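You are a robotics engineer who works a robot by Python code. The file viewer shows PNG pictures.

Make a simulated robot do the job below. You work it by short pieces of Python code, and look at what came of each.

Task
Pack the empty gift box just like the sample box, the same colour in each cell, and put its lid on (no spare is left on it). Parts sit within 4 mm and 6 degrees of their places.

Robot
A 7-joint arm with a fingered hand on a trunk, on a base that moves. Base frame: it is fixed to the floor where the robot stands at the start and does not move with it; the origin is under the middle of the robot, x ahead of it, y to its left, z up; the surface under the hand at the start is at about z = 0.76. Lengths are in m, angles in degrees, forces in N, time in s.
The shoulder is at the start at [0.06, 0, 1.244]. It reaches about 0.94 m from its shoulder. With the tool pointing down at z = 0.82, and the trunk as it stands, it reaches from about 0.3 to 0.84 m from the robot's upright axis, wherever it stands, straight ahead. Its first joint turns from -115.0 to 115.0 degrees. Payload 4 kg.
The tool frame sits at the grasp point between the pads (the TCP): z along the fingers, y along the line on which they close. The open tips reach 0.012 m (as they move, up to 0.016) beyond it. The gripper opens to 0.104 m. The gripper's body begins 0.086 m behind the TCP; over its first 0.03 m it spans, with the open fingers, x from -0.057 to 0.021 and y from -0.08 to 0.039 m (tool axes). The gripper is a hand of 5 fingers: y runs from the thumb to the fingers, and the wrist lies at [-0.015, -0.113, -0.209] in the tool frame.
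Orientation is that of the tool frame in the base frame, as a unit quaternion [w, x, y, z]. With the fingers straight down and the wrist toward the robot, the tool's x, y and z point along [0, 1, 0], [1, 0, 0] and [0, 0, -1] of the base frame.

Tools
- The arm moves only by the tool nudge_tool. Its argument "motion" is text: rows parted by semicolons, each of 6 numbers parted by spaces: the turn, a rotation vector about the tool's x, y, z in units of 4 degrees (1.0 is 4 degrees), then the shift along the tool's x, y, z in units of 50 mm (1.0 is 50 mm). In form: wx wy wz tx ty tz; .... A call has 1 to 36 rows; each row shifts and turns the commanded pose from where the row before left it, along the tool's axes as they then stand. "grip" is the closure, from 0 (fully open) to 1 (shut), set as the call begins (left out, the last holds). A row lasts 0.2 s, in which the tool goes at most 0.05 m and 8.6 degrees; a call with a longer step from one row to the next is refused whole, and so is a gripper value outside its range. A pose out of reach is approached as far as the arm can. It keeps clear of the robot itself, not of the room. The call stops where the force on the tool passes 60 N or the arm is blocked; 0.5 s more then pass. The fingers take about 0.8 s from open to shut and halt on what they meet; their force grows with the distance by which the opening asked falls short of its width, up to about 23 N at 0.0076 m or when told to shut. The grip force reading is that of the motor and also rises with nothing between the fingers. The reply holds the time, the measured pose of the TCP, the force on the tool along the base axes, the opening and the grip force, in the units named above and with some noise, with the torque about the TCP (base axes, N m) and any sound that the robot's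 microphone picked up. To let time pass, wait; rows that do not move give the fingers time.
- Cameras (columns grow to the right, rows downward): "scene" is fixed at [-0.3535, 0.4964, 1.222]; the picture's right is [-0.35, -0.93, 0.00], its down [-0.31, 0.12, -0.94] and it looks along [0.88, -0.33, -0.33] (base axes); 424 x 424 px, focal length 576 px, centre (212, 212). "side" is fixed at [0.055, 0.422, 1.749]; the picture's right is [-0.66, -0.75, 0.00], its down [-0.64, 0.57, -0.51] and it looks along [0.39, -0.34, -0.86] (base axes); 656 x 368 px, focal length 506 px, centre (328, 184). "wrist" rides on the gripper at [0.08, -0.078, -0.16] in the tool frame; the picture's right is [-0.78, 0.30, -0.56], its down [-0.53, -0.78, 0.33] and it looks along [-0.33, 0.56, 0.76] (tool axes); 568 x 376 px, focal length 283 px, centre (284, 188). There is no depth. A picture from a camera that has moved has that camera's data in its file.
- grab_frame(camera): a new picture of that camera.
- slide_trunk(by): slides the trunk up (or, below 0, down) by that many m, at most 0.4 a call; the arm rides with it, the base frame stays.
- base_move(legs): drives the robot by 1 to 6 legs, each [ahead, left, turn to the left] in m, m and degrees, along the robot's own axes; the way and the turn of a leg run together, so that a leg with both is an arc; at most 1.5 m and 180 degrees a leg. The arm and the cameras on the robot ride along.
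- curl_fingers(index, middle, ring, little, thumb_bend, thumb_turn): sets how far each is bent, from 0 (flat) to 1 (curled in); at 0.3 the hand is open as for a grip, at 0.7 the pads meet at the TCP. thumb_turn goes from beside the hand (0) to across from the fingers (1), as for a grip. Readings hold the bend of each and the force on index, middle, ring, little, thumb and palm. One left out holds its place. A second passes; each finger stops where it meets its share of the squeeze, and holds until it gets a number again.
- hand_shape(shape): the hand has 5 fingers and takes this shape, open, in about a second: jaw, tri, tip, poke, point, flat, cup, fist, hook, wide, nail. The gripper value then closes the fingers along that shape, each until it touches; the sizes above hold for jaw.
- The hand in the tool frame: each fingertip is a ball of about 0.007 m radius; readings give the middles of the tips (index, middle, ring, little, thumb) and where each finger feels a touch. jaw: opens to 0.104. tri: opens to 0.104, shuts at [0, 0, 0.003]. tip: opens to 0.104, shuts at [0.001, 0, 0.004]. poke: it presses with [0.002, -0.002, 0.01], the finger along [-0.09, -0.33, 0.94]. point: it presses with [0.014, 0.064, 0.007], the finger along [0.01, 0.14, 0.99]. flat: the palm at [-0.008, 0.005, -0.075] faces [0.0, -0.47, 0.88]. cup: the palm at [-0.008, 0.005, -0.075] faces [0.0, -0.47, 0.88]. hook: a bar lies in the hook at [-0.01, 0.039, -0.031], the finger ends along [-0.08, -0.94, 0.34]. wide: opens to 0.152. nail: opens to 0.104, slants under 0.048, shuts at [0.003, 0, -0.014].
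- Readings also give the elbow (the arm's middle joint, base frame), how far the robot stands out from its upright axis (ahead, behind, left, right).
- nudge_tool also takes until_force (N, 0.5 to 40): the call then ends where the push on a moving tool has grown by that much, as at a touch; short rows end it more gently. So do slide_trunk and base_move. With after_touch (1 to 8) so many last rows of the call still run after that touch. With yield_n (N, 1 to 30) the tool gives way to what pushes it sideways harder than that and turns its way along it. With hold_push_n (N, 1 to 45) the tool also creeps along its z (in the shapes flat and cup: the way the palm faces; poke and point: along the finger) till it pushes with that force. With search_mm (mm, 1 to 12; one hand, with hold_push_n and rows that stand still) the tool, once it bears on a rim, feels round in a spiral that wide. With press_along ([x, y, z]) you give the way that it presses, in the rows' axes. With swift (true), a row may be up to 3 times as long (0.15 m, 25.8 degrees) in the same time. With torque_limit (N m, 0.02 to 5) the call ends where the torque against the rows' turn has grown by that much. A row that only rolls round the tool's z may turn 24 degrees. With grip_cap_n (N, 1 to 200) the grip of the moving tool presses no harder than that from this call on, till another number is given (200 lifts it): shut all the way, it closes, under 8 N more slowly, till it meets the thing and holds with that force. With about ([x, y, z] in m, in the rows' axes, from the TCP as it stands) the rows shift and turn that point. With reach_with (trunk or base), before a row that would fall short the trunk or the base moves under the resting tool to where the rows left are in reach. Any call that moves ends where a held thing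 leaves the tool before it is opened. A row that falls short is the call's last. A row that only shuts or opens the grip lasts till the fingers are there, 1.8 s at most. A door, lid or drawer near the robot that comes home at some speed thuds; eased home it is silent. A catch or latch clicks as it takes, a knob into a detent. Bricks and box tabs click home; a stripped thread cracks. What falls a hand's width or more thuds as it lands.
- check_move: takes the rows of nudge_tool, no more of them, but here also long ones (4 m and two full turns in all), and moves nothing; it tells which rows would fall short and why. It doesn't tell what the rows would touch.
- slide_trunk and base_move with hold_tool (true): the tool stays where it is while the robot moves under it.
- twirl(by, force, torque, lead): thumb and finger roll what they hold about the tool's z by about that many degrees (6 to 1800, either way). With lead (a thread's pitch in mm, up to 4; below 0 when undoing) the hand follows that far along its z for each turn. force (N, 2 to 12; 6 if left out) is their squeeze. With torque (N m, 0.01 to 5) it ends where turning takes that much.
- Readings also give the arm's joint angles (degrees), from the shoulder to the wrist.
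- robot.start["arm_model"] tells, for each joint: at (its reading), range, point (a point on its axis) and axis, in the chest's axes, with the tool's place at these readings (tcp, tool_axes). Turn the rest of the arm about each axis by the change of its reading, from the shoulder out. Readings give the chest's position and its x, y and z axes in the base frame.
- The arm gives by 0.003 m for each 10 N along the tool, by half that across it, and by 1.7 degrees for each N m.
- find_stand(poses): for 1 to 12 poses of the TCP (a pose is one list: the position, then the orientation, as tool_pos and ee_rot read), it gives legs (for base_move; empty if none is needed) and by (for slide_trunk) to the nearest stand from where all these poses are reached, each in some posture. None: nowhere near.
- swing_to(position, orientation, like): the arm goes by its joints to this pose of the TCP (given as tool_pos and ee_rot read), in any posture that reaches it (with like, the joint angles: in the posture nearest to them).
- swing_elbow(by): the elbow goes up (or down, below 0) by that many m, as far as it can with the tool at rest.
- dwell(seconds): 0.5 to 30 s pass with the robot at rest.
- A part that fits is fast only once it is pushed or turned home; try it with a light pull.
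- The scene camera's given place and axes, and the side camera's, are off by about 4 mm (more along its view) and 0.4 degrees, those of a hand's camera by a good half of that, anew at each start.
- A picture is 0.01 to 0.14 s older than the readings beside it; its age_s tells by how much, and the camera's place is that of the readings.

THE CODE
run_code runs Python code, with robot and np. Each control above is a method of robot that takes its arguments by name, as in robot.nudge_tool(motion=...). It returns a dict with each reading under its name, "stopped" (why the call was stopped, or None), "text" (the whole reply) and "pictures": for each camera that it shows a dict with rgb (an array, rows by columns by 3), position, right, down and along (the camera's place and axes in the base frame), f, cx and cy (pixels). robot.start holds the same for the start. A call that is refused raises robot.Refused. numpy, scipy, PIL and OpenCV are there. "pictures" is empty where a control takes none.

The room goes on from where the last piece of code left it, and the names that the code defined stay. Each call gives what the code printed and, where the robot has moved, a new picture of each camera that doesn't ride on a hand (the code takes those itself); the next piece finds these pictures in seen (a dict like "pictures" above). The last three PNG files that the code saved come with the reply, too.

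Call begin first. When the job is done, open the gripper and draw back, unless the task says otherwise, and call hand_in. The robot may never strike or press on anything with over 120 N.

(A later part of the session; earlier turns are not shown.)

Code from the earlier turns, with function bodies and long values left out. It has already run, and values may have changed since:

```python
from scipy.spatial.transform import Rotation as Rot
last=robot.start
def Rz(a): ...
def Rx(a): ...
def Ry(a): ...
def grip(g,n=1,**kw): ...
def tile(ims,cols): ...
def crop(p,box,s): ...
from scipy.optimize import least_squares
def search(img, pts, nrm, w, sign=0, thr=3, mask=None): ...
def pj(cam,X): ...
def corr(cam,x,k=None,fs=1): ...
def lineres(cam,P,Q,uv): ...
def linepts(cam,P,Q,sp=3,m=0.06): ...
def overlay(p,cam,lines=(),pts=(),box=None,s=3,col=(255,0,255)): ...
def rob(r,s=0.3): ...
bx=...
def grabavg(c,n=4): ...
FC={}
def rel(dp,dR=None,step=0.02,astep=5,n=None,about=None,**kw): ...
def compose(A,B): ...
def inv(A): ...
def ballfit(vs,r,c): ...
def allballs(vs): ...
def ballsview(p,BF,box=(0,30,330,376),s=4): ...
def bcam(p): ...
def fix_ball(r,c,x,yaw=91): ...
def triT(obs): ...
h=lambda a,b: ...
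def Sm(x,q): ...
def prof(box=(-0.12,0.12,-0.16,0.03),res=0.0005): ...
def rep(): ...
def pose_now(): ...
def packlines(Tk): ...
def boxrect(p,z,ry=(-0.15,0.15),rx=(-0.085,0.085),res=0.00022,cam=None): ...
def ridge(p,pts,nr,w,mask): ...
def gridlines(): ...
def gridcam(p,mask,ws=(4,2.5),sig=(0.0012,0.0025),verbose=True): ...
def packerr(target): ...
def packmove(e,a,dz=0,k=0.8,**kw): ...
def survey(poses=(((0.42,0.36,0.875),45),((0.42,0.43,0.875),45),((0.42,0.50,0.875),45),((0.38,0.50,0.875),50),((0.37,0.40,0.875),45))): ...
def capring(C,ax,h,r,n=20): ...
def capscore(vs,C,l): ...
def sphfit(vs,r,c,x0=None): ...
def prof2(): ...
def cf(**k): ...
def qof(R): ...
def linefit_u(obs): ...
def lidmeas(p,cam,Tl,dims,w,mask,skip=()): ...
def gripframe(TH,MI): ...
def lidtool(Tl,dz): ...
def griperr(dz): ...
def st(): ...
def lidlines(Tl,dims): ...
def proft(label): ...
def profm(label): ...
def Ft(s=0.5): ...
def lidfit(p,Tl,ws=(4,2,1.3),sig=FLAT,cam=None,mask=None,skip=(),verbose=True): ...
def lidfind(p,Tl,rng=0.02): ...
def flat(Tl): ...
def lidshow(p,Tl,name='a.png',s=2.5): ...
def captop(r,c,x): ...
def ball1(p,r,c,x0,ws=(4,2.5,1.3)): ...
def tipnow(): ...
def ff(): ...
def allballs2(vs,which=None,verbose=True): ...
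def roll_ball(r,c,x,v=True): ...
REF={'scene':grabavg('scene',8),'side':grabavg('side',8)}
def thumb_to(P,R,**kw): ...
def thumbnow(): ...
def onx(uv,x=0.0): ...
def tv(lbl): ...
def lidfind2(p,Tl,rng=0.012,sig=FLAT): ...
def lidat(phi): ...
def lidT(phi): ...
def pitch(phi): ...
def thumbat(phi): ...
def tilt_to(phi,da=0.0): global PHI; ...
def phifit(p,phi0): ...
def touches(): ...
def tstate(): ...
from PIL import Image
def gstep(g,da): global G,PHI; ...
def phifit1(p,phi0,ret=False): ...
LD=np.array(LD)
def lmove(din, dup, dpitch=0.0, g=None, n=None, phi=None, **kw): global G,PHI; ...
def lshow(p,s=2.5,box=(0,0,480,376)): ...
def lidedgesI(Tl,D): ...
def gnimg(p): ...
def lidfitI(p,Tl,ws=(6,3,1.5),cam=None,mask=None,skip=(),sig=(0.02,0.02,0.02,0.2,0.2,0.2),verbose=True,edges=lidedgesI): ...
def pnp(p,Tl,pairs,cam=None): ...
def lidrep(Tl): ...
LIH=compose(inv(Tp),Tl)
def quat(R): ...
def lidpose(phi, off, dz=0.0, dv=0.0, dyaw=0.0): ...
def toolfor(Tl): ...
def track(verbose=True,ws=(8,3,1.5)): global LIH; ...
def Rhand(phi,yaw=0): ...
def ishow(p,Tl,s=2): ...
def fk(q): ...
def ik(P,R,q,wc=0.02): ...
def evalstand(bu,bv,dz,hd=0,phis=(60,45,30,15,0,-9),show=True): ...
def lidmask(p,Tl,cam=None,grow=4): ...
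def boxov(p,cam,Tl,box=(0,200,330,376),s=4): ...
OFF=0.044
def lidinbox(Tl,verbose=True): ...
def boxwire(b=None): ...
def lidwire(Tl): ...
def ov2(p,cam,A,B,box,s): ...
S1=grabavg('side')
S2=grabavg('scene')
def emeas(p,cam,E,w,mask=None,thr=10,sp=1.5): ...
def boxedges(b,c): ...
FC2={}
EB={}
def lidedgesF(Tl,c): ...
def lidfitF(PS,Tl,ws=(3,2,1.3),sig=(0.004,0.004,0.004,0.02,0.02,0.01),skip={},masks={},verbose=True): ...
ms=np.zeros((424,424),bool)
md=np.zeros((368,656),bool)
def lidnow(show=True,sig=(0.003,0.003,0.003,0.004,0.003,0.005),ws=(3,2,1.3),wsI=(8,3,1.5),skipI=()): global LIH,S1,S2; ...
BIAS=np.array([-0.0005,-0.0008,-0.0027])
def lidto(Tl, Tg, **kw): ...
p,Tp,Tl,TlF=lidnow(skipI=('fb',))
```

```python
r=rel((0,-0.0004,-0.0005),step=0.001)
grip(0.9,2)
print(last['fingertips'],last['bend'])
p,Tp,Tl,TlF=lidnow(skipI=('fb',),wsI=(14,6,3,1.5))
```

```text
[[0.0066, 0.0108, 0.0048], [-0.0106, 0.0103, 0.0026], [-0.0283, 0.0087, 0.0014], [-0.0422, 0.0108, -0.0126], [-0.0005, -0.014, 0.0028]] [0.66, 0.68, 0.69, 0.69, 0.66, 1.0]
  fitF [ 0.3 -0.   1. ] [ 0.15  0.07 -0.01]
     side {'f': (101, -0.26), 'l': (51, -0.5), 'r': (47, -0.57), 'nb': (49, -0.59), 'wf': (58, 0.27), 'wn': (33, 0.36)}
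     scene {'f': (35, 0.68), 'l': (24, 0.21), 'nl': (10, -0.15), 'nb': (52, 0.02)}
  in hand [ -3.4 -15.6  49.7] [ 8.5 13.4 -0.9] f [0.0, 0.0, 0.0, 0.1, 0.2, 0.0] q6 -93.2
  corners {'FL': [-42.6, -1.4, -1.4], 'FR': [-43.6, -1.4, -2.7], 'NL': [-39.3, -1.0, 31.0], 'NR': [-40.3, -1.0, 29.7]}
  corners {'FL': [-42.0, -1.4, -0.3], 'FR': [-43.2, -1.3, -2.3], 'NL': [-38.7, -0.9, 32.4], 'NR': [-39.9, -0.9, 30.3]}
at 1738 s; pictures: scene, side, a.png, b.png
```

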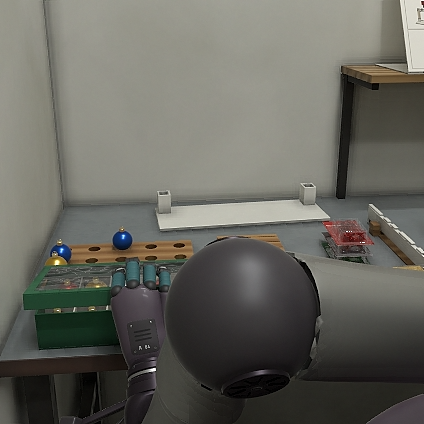

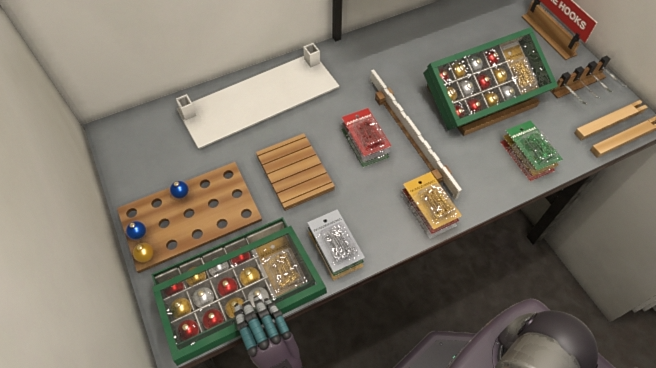

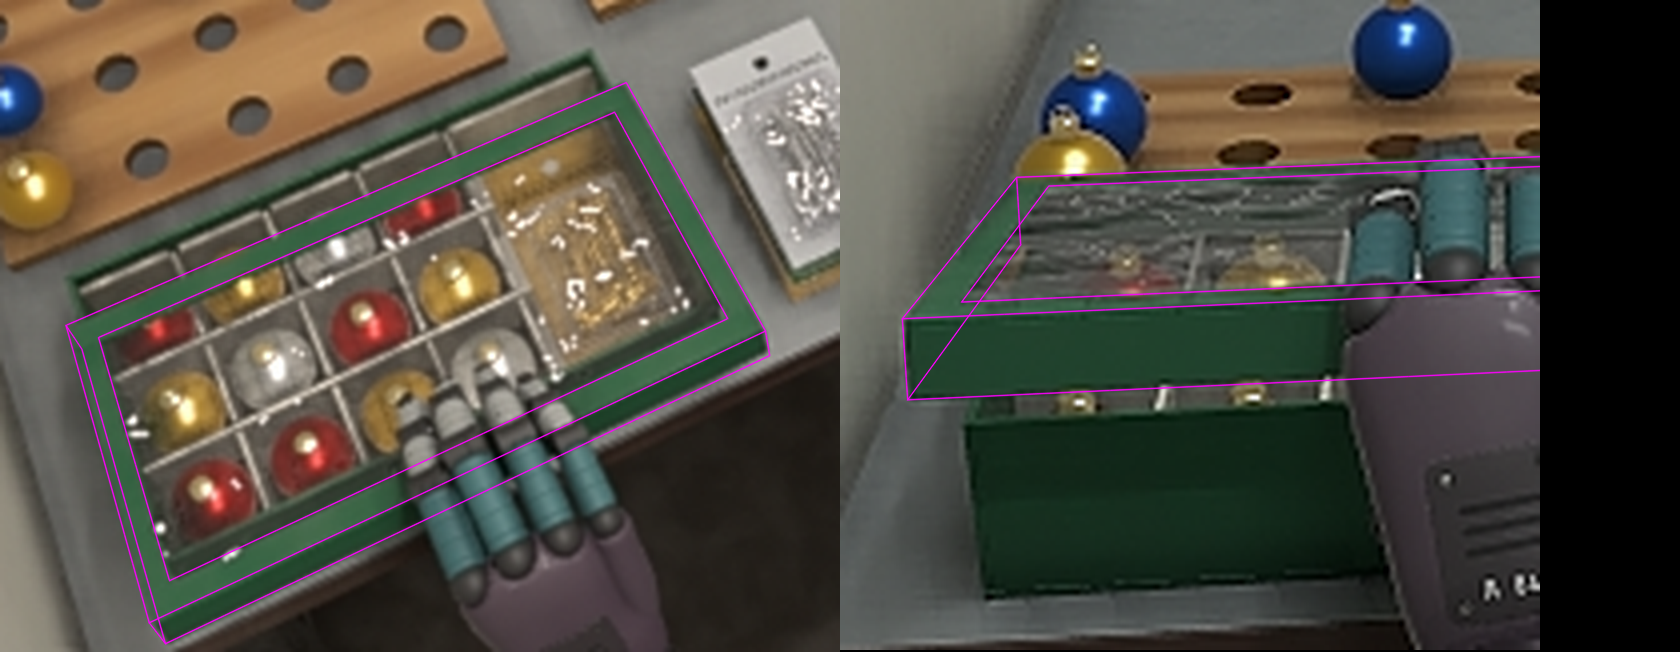

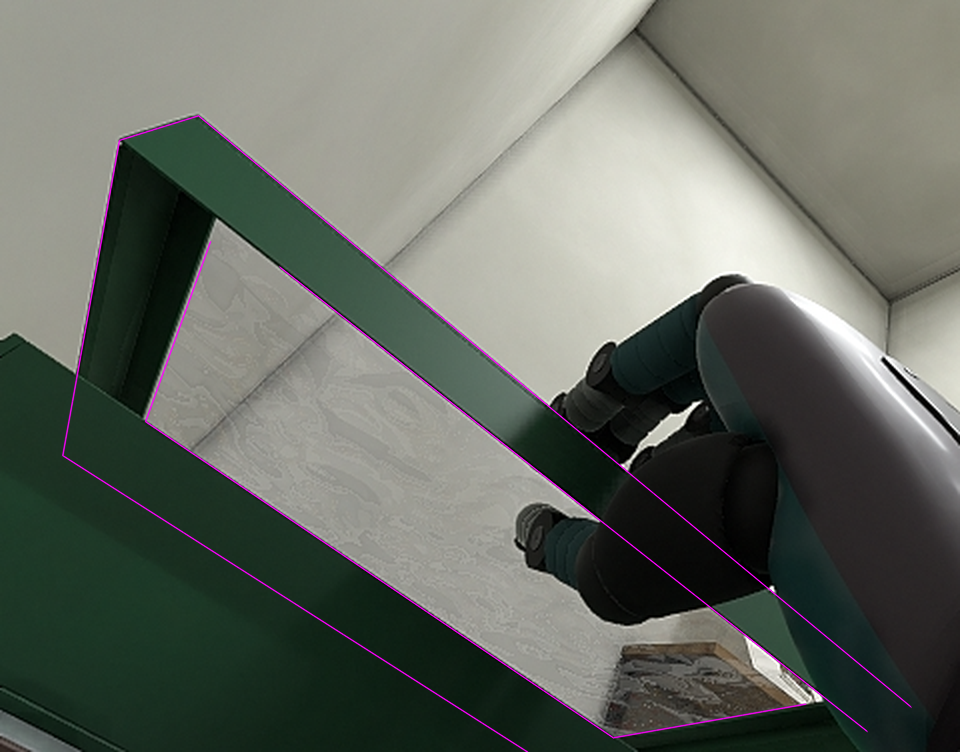

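```python
def lidnow2(Tg,show=True,ws=(5,3,2,1.3)):
    global S1,S2,TlF
    S1=grabavg('side'); S2=grabavg('scene')
    TlF=lidfitF({'side':S1,'scene':S2},Tg,ws=ws,sig=(0.003,0.003,0.003,0.003,0.012,0.006),masks={'scene':ms,'side':md})
    o=lidinbox(TlF); p,Tp,t=thumbnow(); tl=TlF[1].T@(t+BIAS-TlF[0])+[LD[0],0,LD[2]]
    print('  phi %.1f'%np.degrees(np.arctan2(-TlF[1][2,0],TlF[1][2,2])),'thumb in lid (in,v,up)',(tl*1000).round(1),'thumb',(t+BIAS).round(4),'f',last['finger forces'])
    if show:
        tile([ov2(S1,FC2['side'],lidwire(TlF),[],(135,205,345,368),4),ov2(S2,FC2['scene'],lidwire(TlF),[],(10,230,150,360),5)],2).save('a.png')
        crop(p,(0,0,480,376),2).save('b.png')
    return p,o
def hinge(Tl,dphi):
    B=Tl[0]+Tl[1]@[LD[0],0,-LD[2]]; R=Tl[1]@Ry(dphi); return (B-R@[LD[0],0,-LD[2]],R)
r=rel((0,0.0014,0),step=0.001,n=2,grip=0.8)
p,o=lidnow2(hinge(TlF,-1.3),show=False)
r=rel((0,0.0008,0),step=0.001,n=2,grip=0.7)
p,o=lidnow2(hinge(TlF,-1.3))
```

```text
fitF [ 1.   0.4 -1. ] [0.03 0.29 0.29]
     side {'f': (101, -0.24), 'l': (51, -0.58), 'r': (47, -0.41), 'nb': (60, -0.35), 'wf': (67, 0.13), 'wn': (45, 0.22)}
     scene {'f': (29, 1.31), 'l': (25, 0.19), 'nl': (10, 0.06), 'nb': (52, 0.09)}
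  corners {'FL': [-42.1, -0.5, -1.6], 'FR': [-41.9, -0.5, -4.0], 'NL': [-39.3, -0.9, 28.3], 'NR': [-39.1, -0.9, 25.8]}
  phi 10.7 thumb in lid (in,v,up) [35.8  2.8 10.7] thumb [0.2566 0.434  0.8485] f [0.0, 0.0, 0.0, 0.1, 0.1, 0.1]
  fitF [-0.8  0.7 -0.7] [ 0.08 -0.61 -0.01]
     side {'f': (101, -0.33), 'l': (52, -0.57), 'r': (48, -0.28), 'nb': (58, -0.16), 'wf': (77, -0.02), 'wn': (41, 0.63)}
     scene {'f': (32, 1.16), 'l': (27, 0.27), 'nl': (10, 0.04), 'nb': (20, 0.94)}
  corners {'FL': [-42.6, 0.1, -1.1], 'FR': [-42.4, 0.2, -3.9], 'NL': [-40.7, -0.2, 23.4], 'NR': [-40.6, -0.2, 20.6]}
  phi 8.8 thumb in lid (in,v,up) [37.1  2.2 10. ] thumb [0.2563 0.4341 0.8438] f [0.0, 0.0, 0.0, 0.0, 0.1, 0.1]
at 1741 s; pictures: scene, side, a.png, b.png
```

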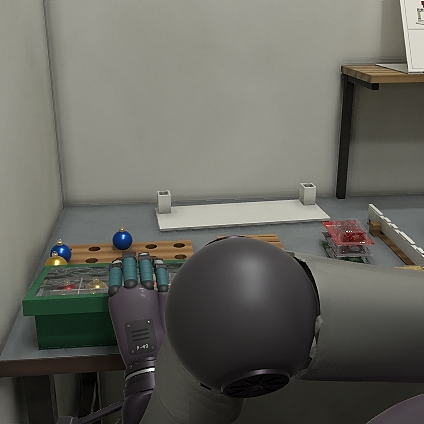

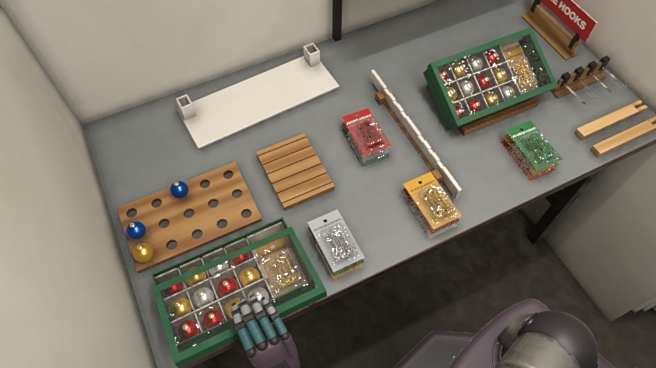

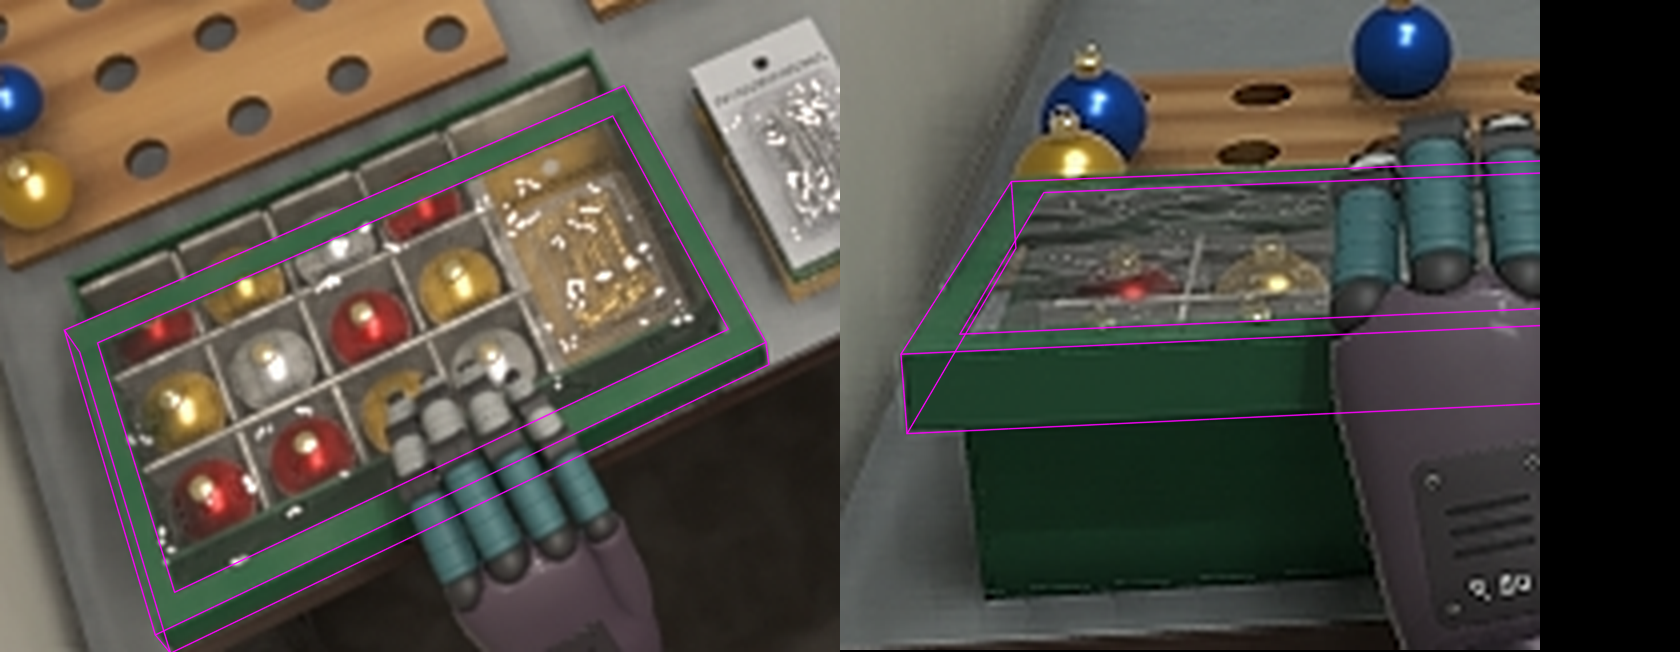

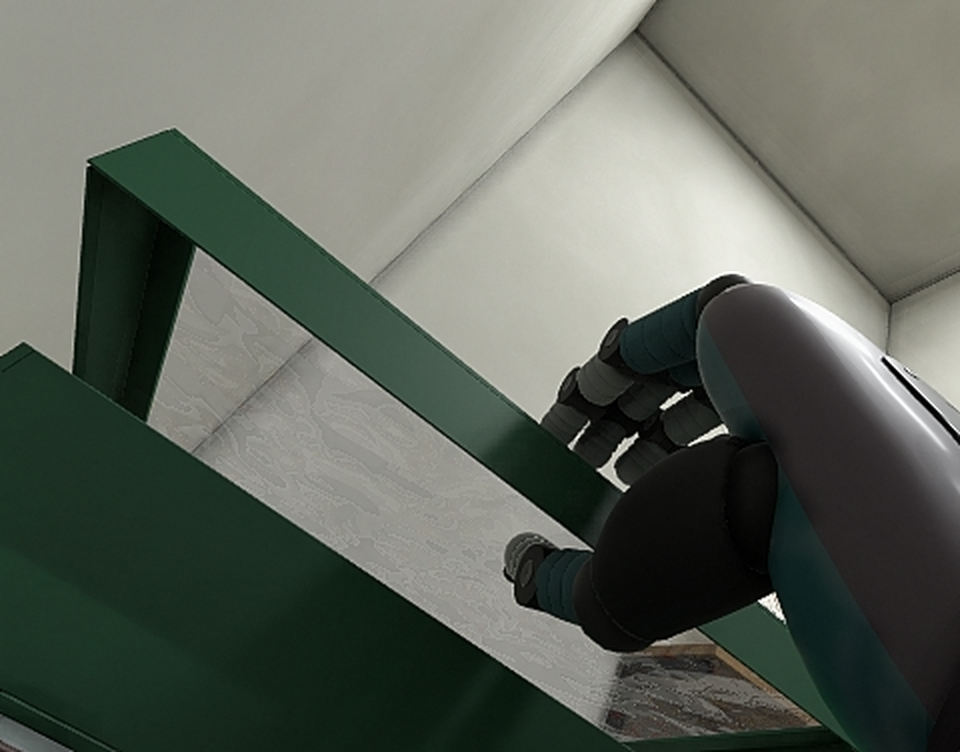

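```python
def onrim(Tl,dphi=0,du=0):
    o=lidinbox(Tl,False); phi=np.degrees(np.arctan2(-Tl[1][2,0],Tl[1][2,2]))
    yaw=np.degrees(np.arctan2(-Tl[1][0,1],Tl[1][1,1]))-0.8
    return lidpose(phi+dphi,-(o['FL'][0]+o['FR'][0])/2000-du,dz=0,dv=(o['FL'][1]+o['FR'][1])/2000,dyaw=yaw)
r=rel((-0.009,-0.0001,-0.012),step=0.0012)
p,o=lidnow2(onrim(TlF,-3.5,-0.008),ws=(6,3,2,1.3))
```

```text
fitF [ 0.3 -0.6 -1.4] [ 0.05 -1.04 -0.03]
     side {'f': (91, -0.48), 'l': (54, -0.42), 'r': (51, -0.55), 'nb': (50, 0.26), 'wf': (92, -0.26), 'wn': (51, 0.35)}
     scene {'f': (40, 0.31), 'l': (32, 0.09), 'nl': (10, -0.35), 'nb': (14, 0.72)}
  corners {'FL': [-49.8, -0.5, 0.1], 'FR': [-49.8, -0.5, -0.1], 'NL': [-49.3, -0.5, 12.0], 'NR': [-49.4, -0.5, 11.8]}
  phi 4.2 thumb in lid (in,v,up) [39.1  1.2  5.3] thumb [0.2487 0.4327 0.8318] f [0.0, 0.0, 0.0, 0.0, 0.1, 0.0]
at 1745 s; pictures: scene, side, a.png, b.png
```

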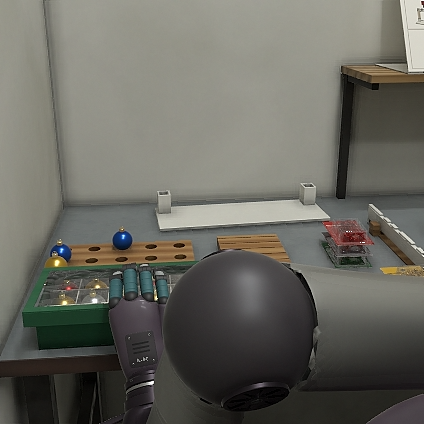

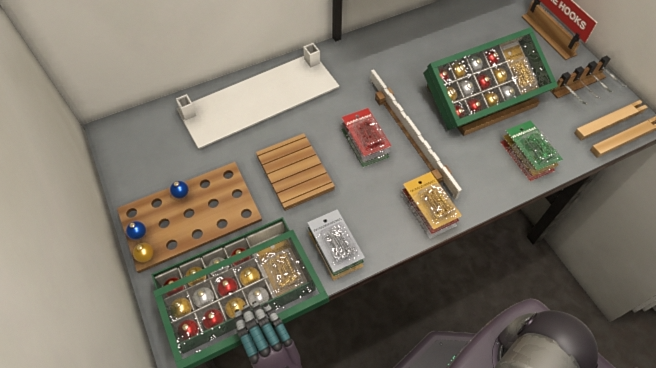

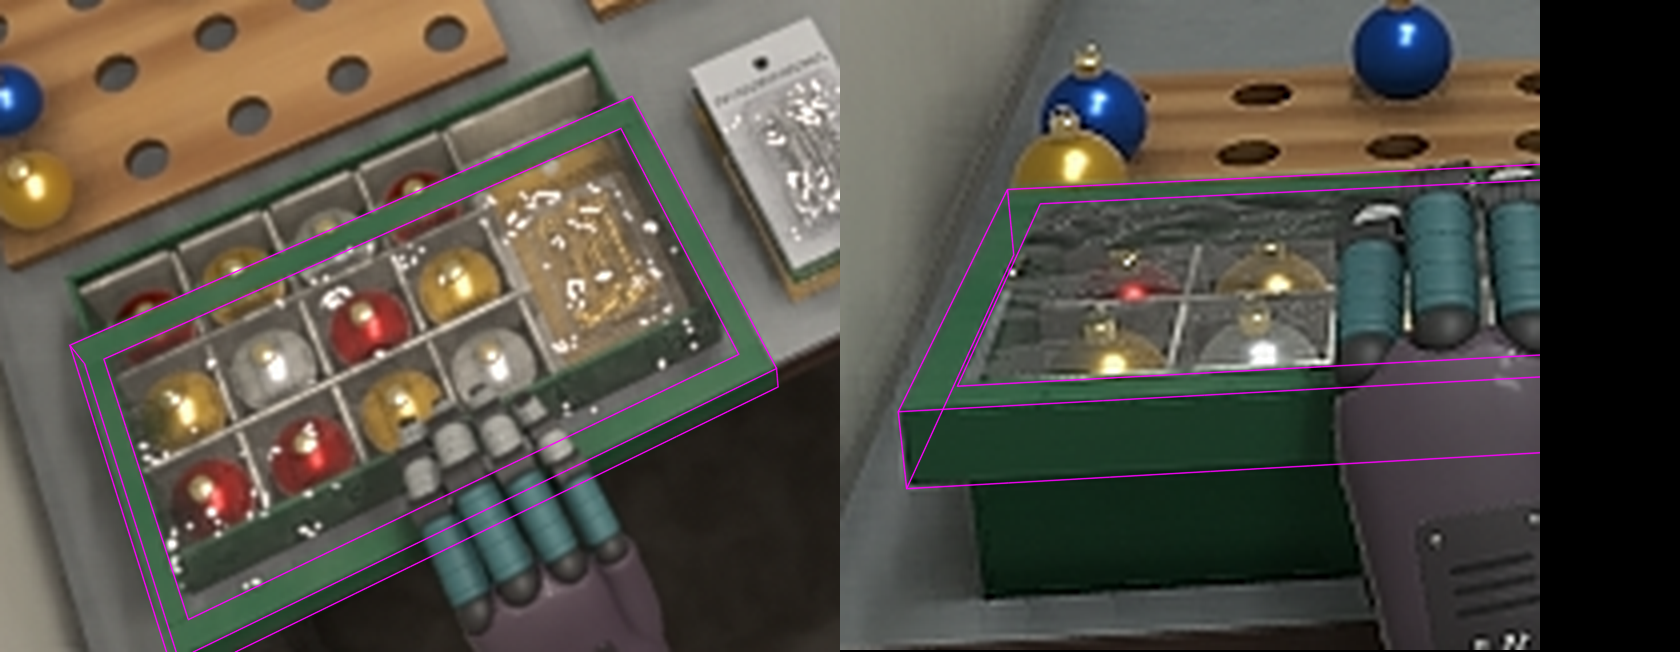

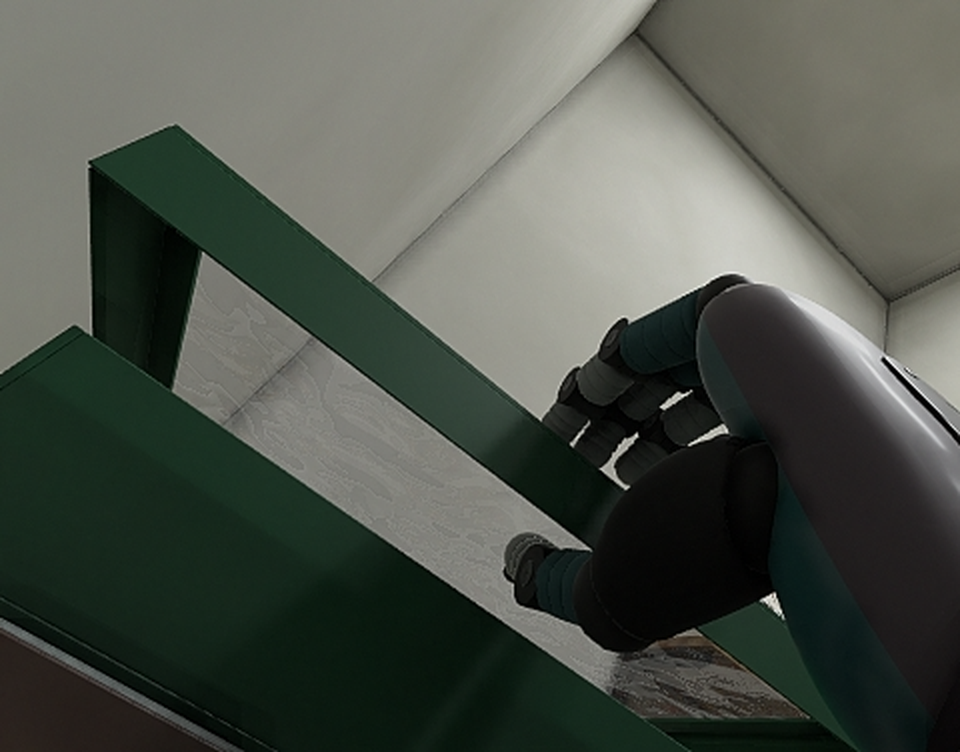

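```python
r=rel((-0.0003,0.0004,-0.0095),step=0.0012)
p,o=lidnow2(onrim(TlF,-3.4,0),ws=(5,3,2,1.3))
q=grabavg('wrist'); im=np.array(crop(q,(20,100,140,200),9)).astype(float); Image.fromarray(np.clip(255*(im/160)**0.6,0,255).astype(np.uint8)).save('b.png')
```

```text
fitF [-1.1  0.1 -0.1] [ 0.05 -0.11  0.03]
     side {'f': (90, -0.48), 'l': (53, -0.28), 'r': (52, -0.44), 'nb': (47, 0.24), 'wf': (94, -0.07), 'wn': (48, 0.36)}
     scene {'f': (40, 0.18), 'l': (37, 0.07), 'nl': (9, -0.4), 'nb': (6, 0.37)}
  corners {'FL': [-50.9, -0.3, 0.2], 'FR': [-50.8, -0.3, -0.0], 'NL': [-50.8, -0.4, 2.3], 'NR': [-50.8, -0.4, 2.0]}
  phi 0.7 thumb in lid (in,v,up) [40.6  2.7  2.3] thumb [0.2485 0.4343 0.8215] f [0.1, 0.0, 0.0, 0.1, 0.2, 0.0]
at 1747 s; pictures: scene, side, a.png, b.png
```

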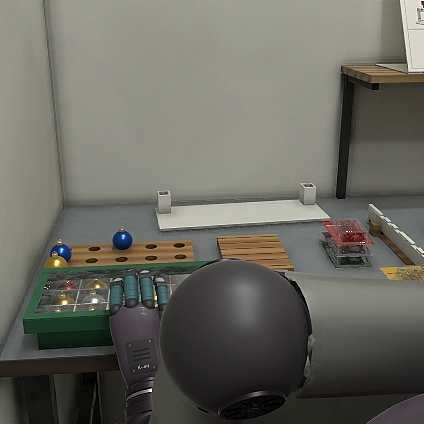

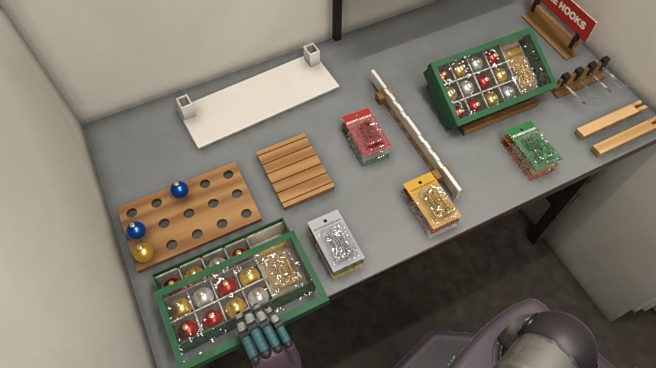

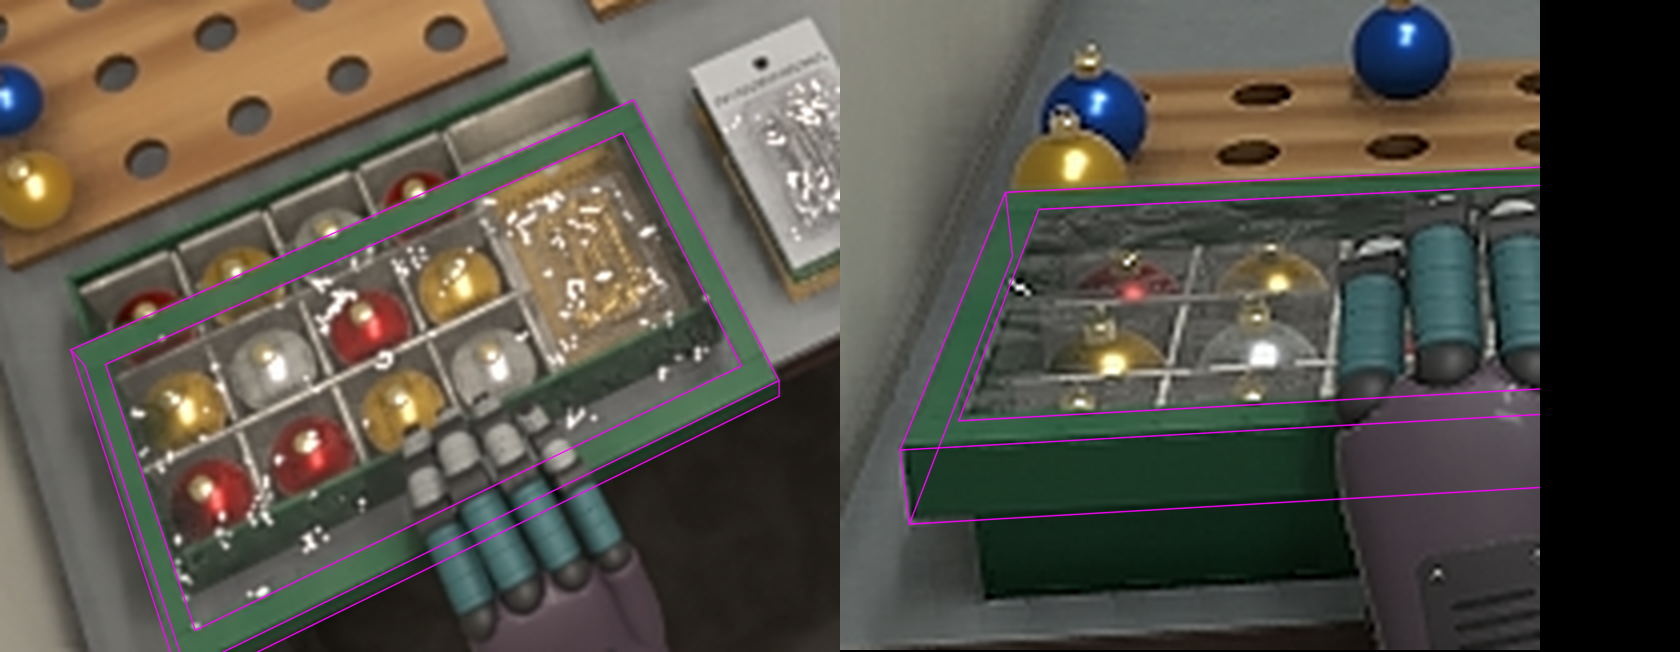

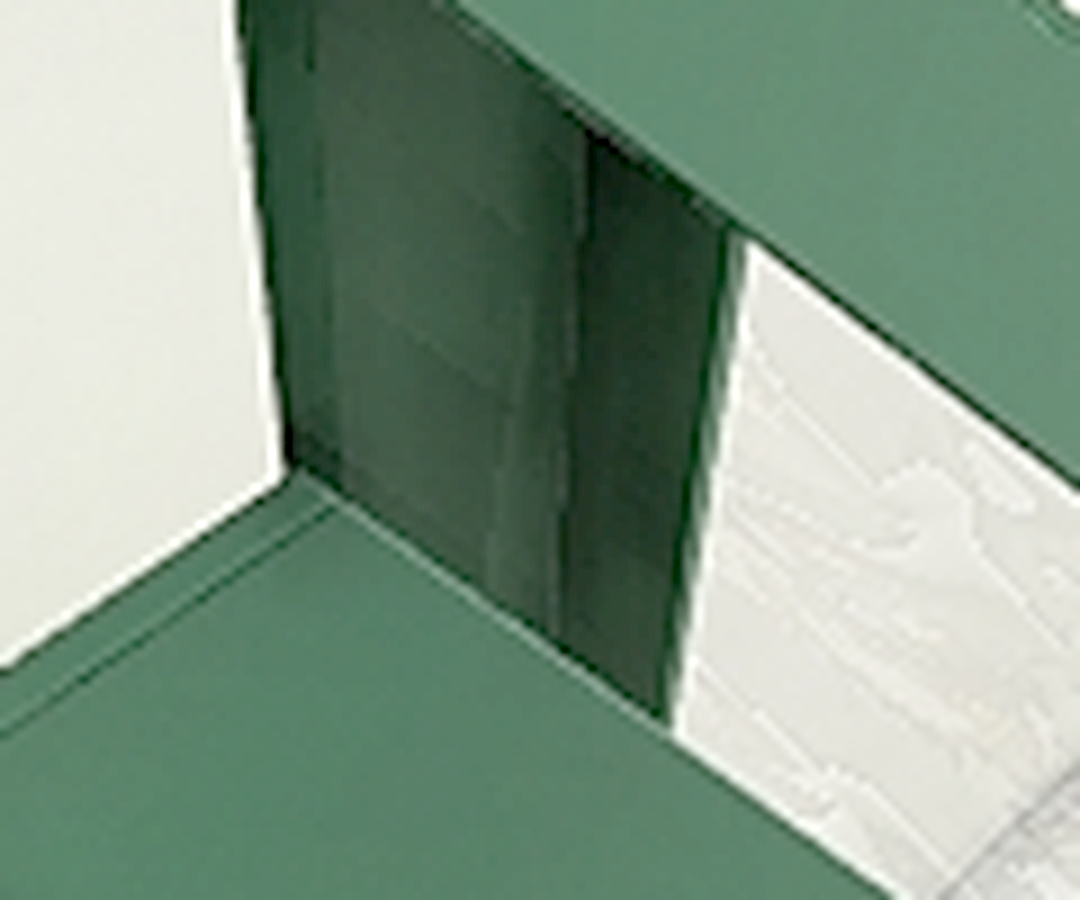

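```python
def cornerpic(box=(20,100,140,200),s=8):
    q=grabavg('wrist'); im=np.array(crop(q,box,s)).astype(float); return Image.fromarray(np.clip(255*(im/160)**0.6,0,255).astype(np.uint8))
r=rel((0,0.0003,-0.0025),step=0.001)
p,o=lidnow2(onrim(TlF,-0.9,0),ws=(4,2,1.3),show=False); c1=cornerpic()
r=rel((0,0,-0.002),step=0.001)
p,o=lidnow2(onrim(TlF,-0.7,0),ws=(4,2,1.3)); c2=cornerpic()
tile([c1,c2],2).save('c.png')
```

```text
fitF [ 0.1 -0.1  0.1] [ 0.05 -0.03  0.02]
     side {'f': (92, -0.49), 'l': (54, -0.28), 'r': (52, -0.42), 'nb': (47, 0.16), 'wf': (93, -0.06), 'wn': (50, 0.39)}
     scene {'f': (40, 0.17), 'l': (38, 0.05), 'nl': (8, -0.35), 'nb': (6, 0.38)}
  corners {'FL': [-50.8, -0.3, 0.2], 'FR': [-50.6, -0.3, -0.0], 'NL': [-50.8, -0.4, -0.3], 'NR': [-50.6, -0.4, -0.6]}
  phi -0.2 thumb in lid (in,v,up) [39.6  1.9  1.7] thumb [0.2476 0.4334 0.8189] f [0.0, 0.0, 0.1, 0.1, 0.1, 0.0]
  fitF [-0.1 -0.2  0.3] [0.05 0.06 0.02]
     side {'f': (94, -0.53), 'l': (54, -0.19), 'r': (53, -0.51), 'nb': (46, 0.17), 'wf': (93, -0.05), 'wn': (50, 0.38)}
     scene {'f': (40, 0.18), 'l': (38, -0.05), 'nl': (9, -0.31)}
  corners {'FL': [-50.9, -0.4, 0.4], 'FR': [-50.7, -0.4, 0.1], 'NL': [-50.9, -0.6, -2.0], 'NR': [-50.7, -0.6, -2.3]}
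  phi -0.9 thumb in lid (in,v,up) [39.6  2.4  1.6] thumb [0.2474 0.4339 0.8176] f [0.0, 0.1, 0.0, 0.0, 0.1, 0.0]
at 1750 s; pictures: scene, side, a.png, b.png, c.png
```

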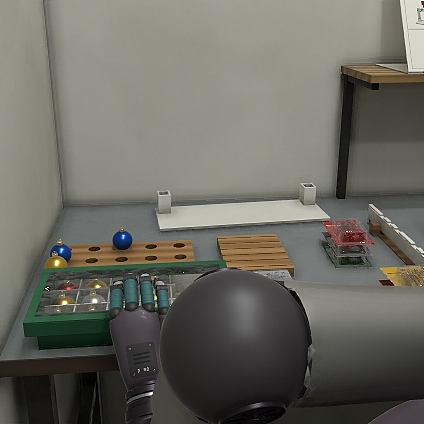

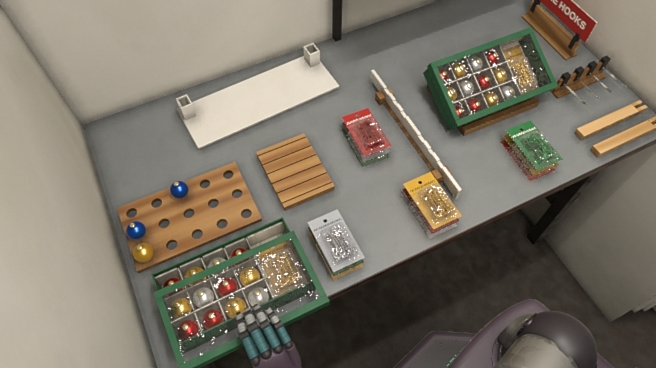

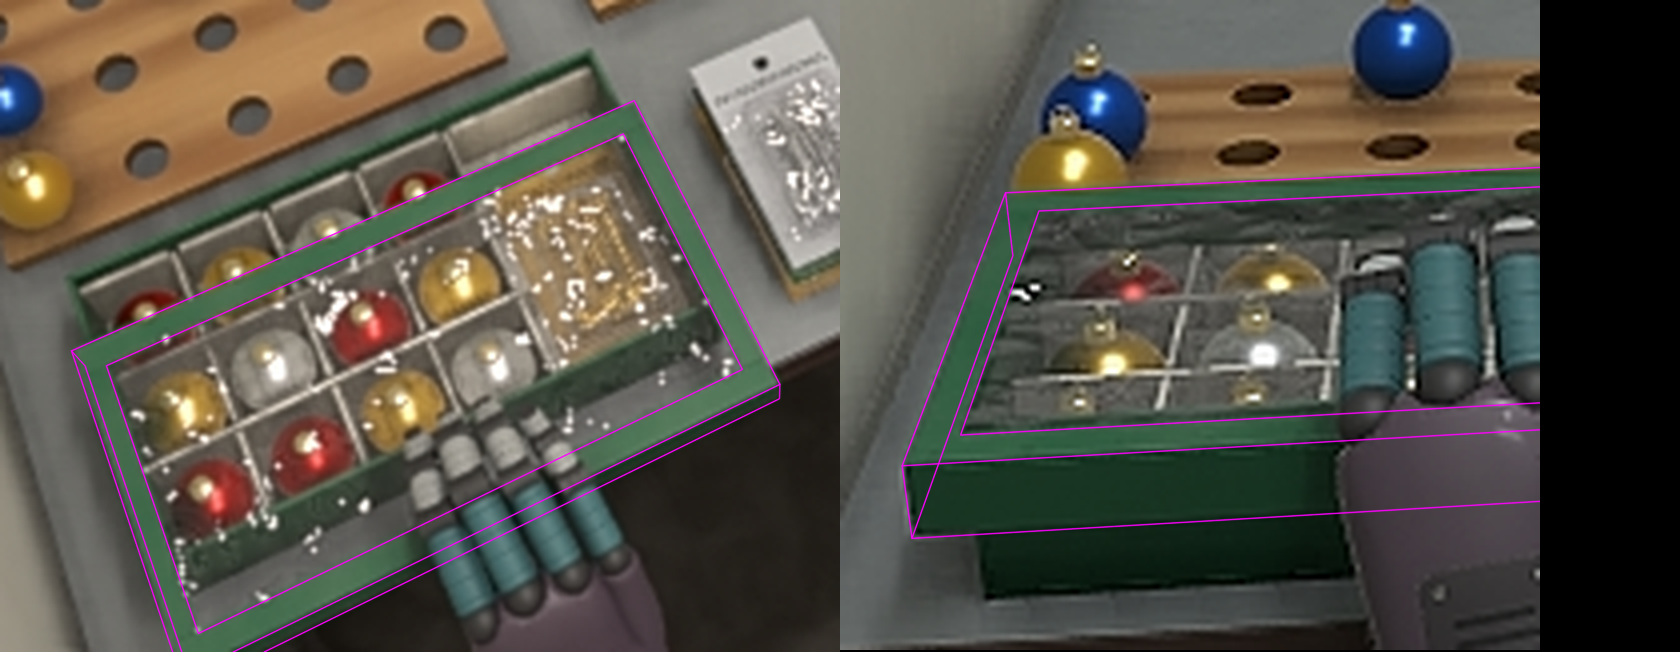

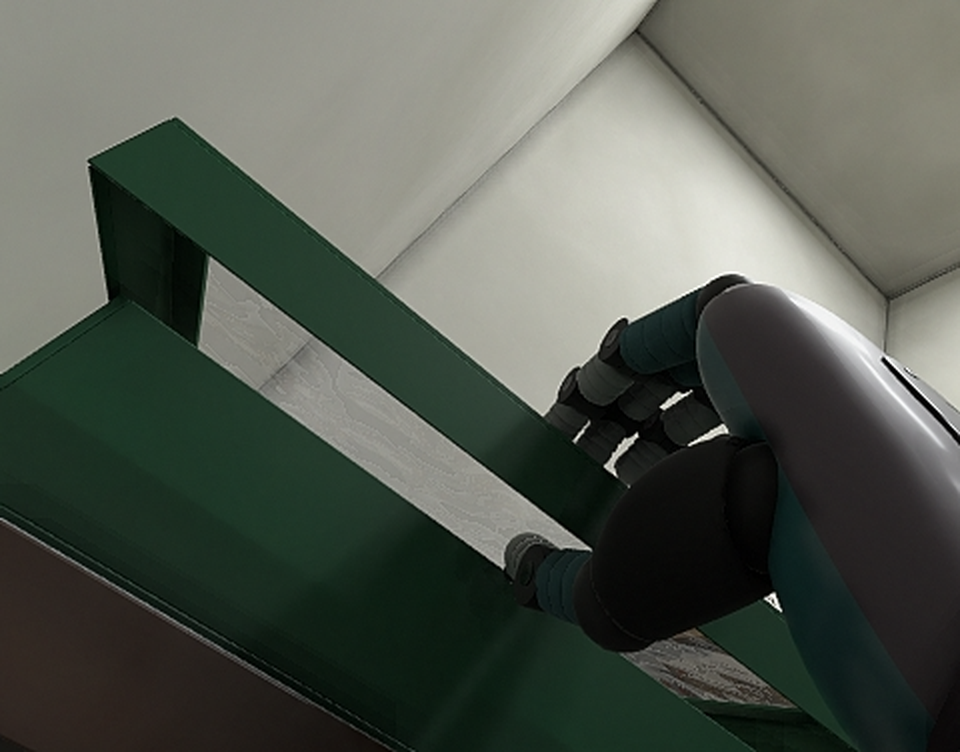

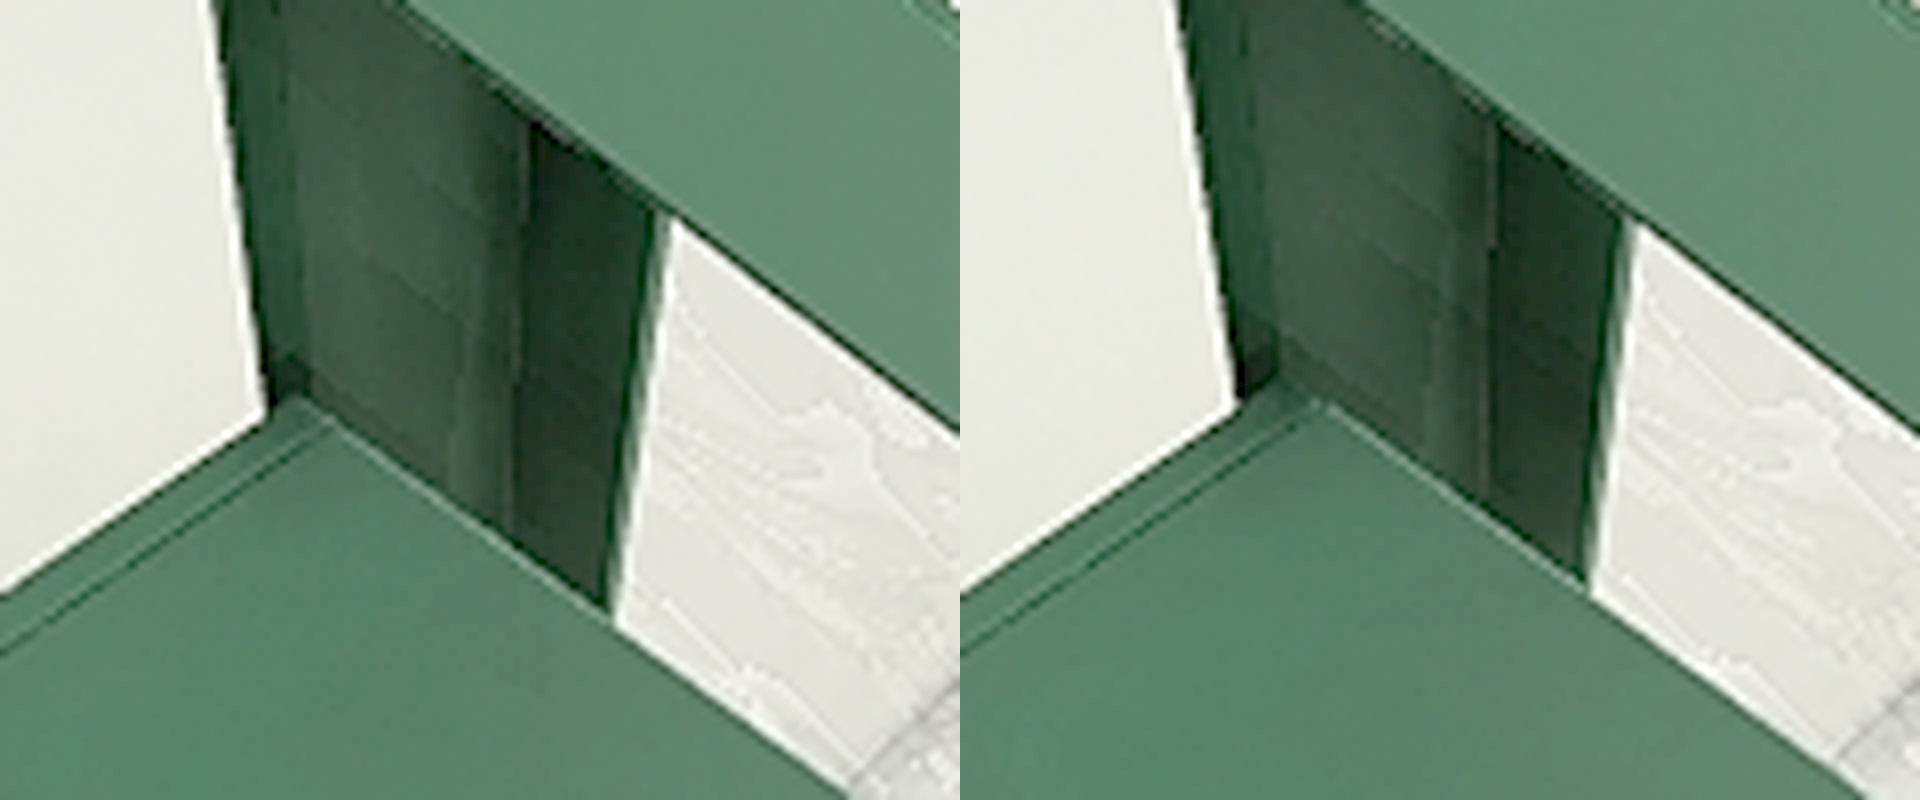

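```python
pw0=grabavg('wrist')
r=rel((0,0,-0.003),step=0.001)
p,o=lidnow2(onrim(TlF,-1.0,0),ws=(4,2,1.3)); c3=cornerpic()
tile([c2,c3],2).save('c.png')
```

```text
fitF [-0.1 -0.2  0.3] [ 0.05 -0.09  0.  ]
     side {'f': (93, -0.54), 'l': (53, -0.15), 'r': (53, -0.57), 'nb': (43, 0.15), 'wf': (94, -0.08), 'wn': (50, 0.28)}
     scene {'f': (40, 0.2), 'l': (40, -0.05), 'nl': (9, -0.28)}
  corners {'FL': [-51.1, -0.5, 0.6], 'FR': [-50.8, -0.5, 0.3], 'NL': [-51.0, -0.7, -4.9], 'NR': [-50.7, -0.7, -5.1]}
  phi -1.9 thumb in lid (in,v,up) [39.5  1.9  0.3] thumb [0.2473 0.4333 0.8142] f [0.0, 0.0, 0.0, 0.1, 0.2, 0.0]
at 1751 s; pictures: scene, side, a.png, b.png, c.png
```

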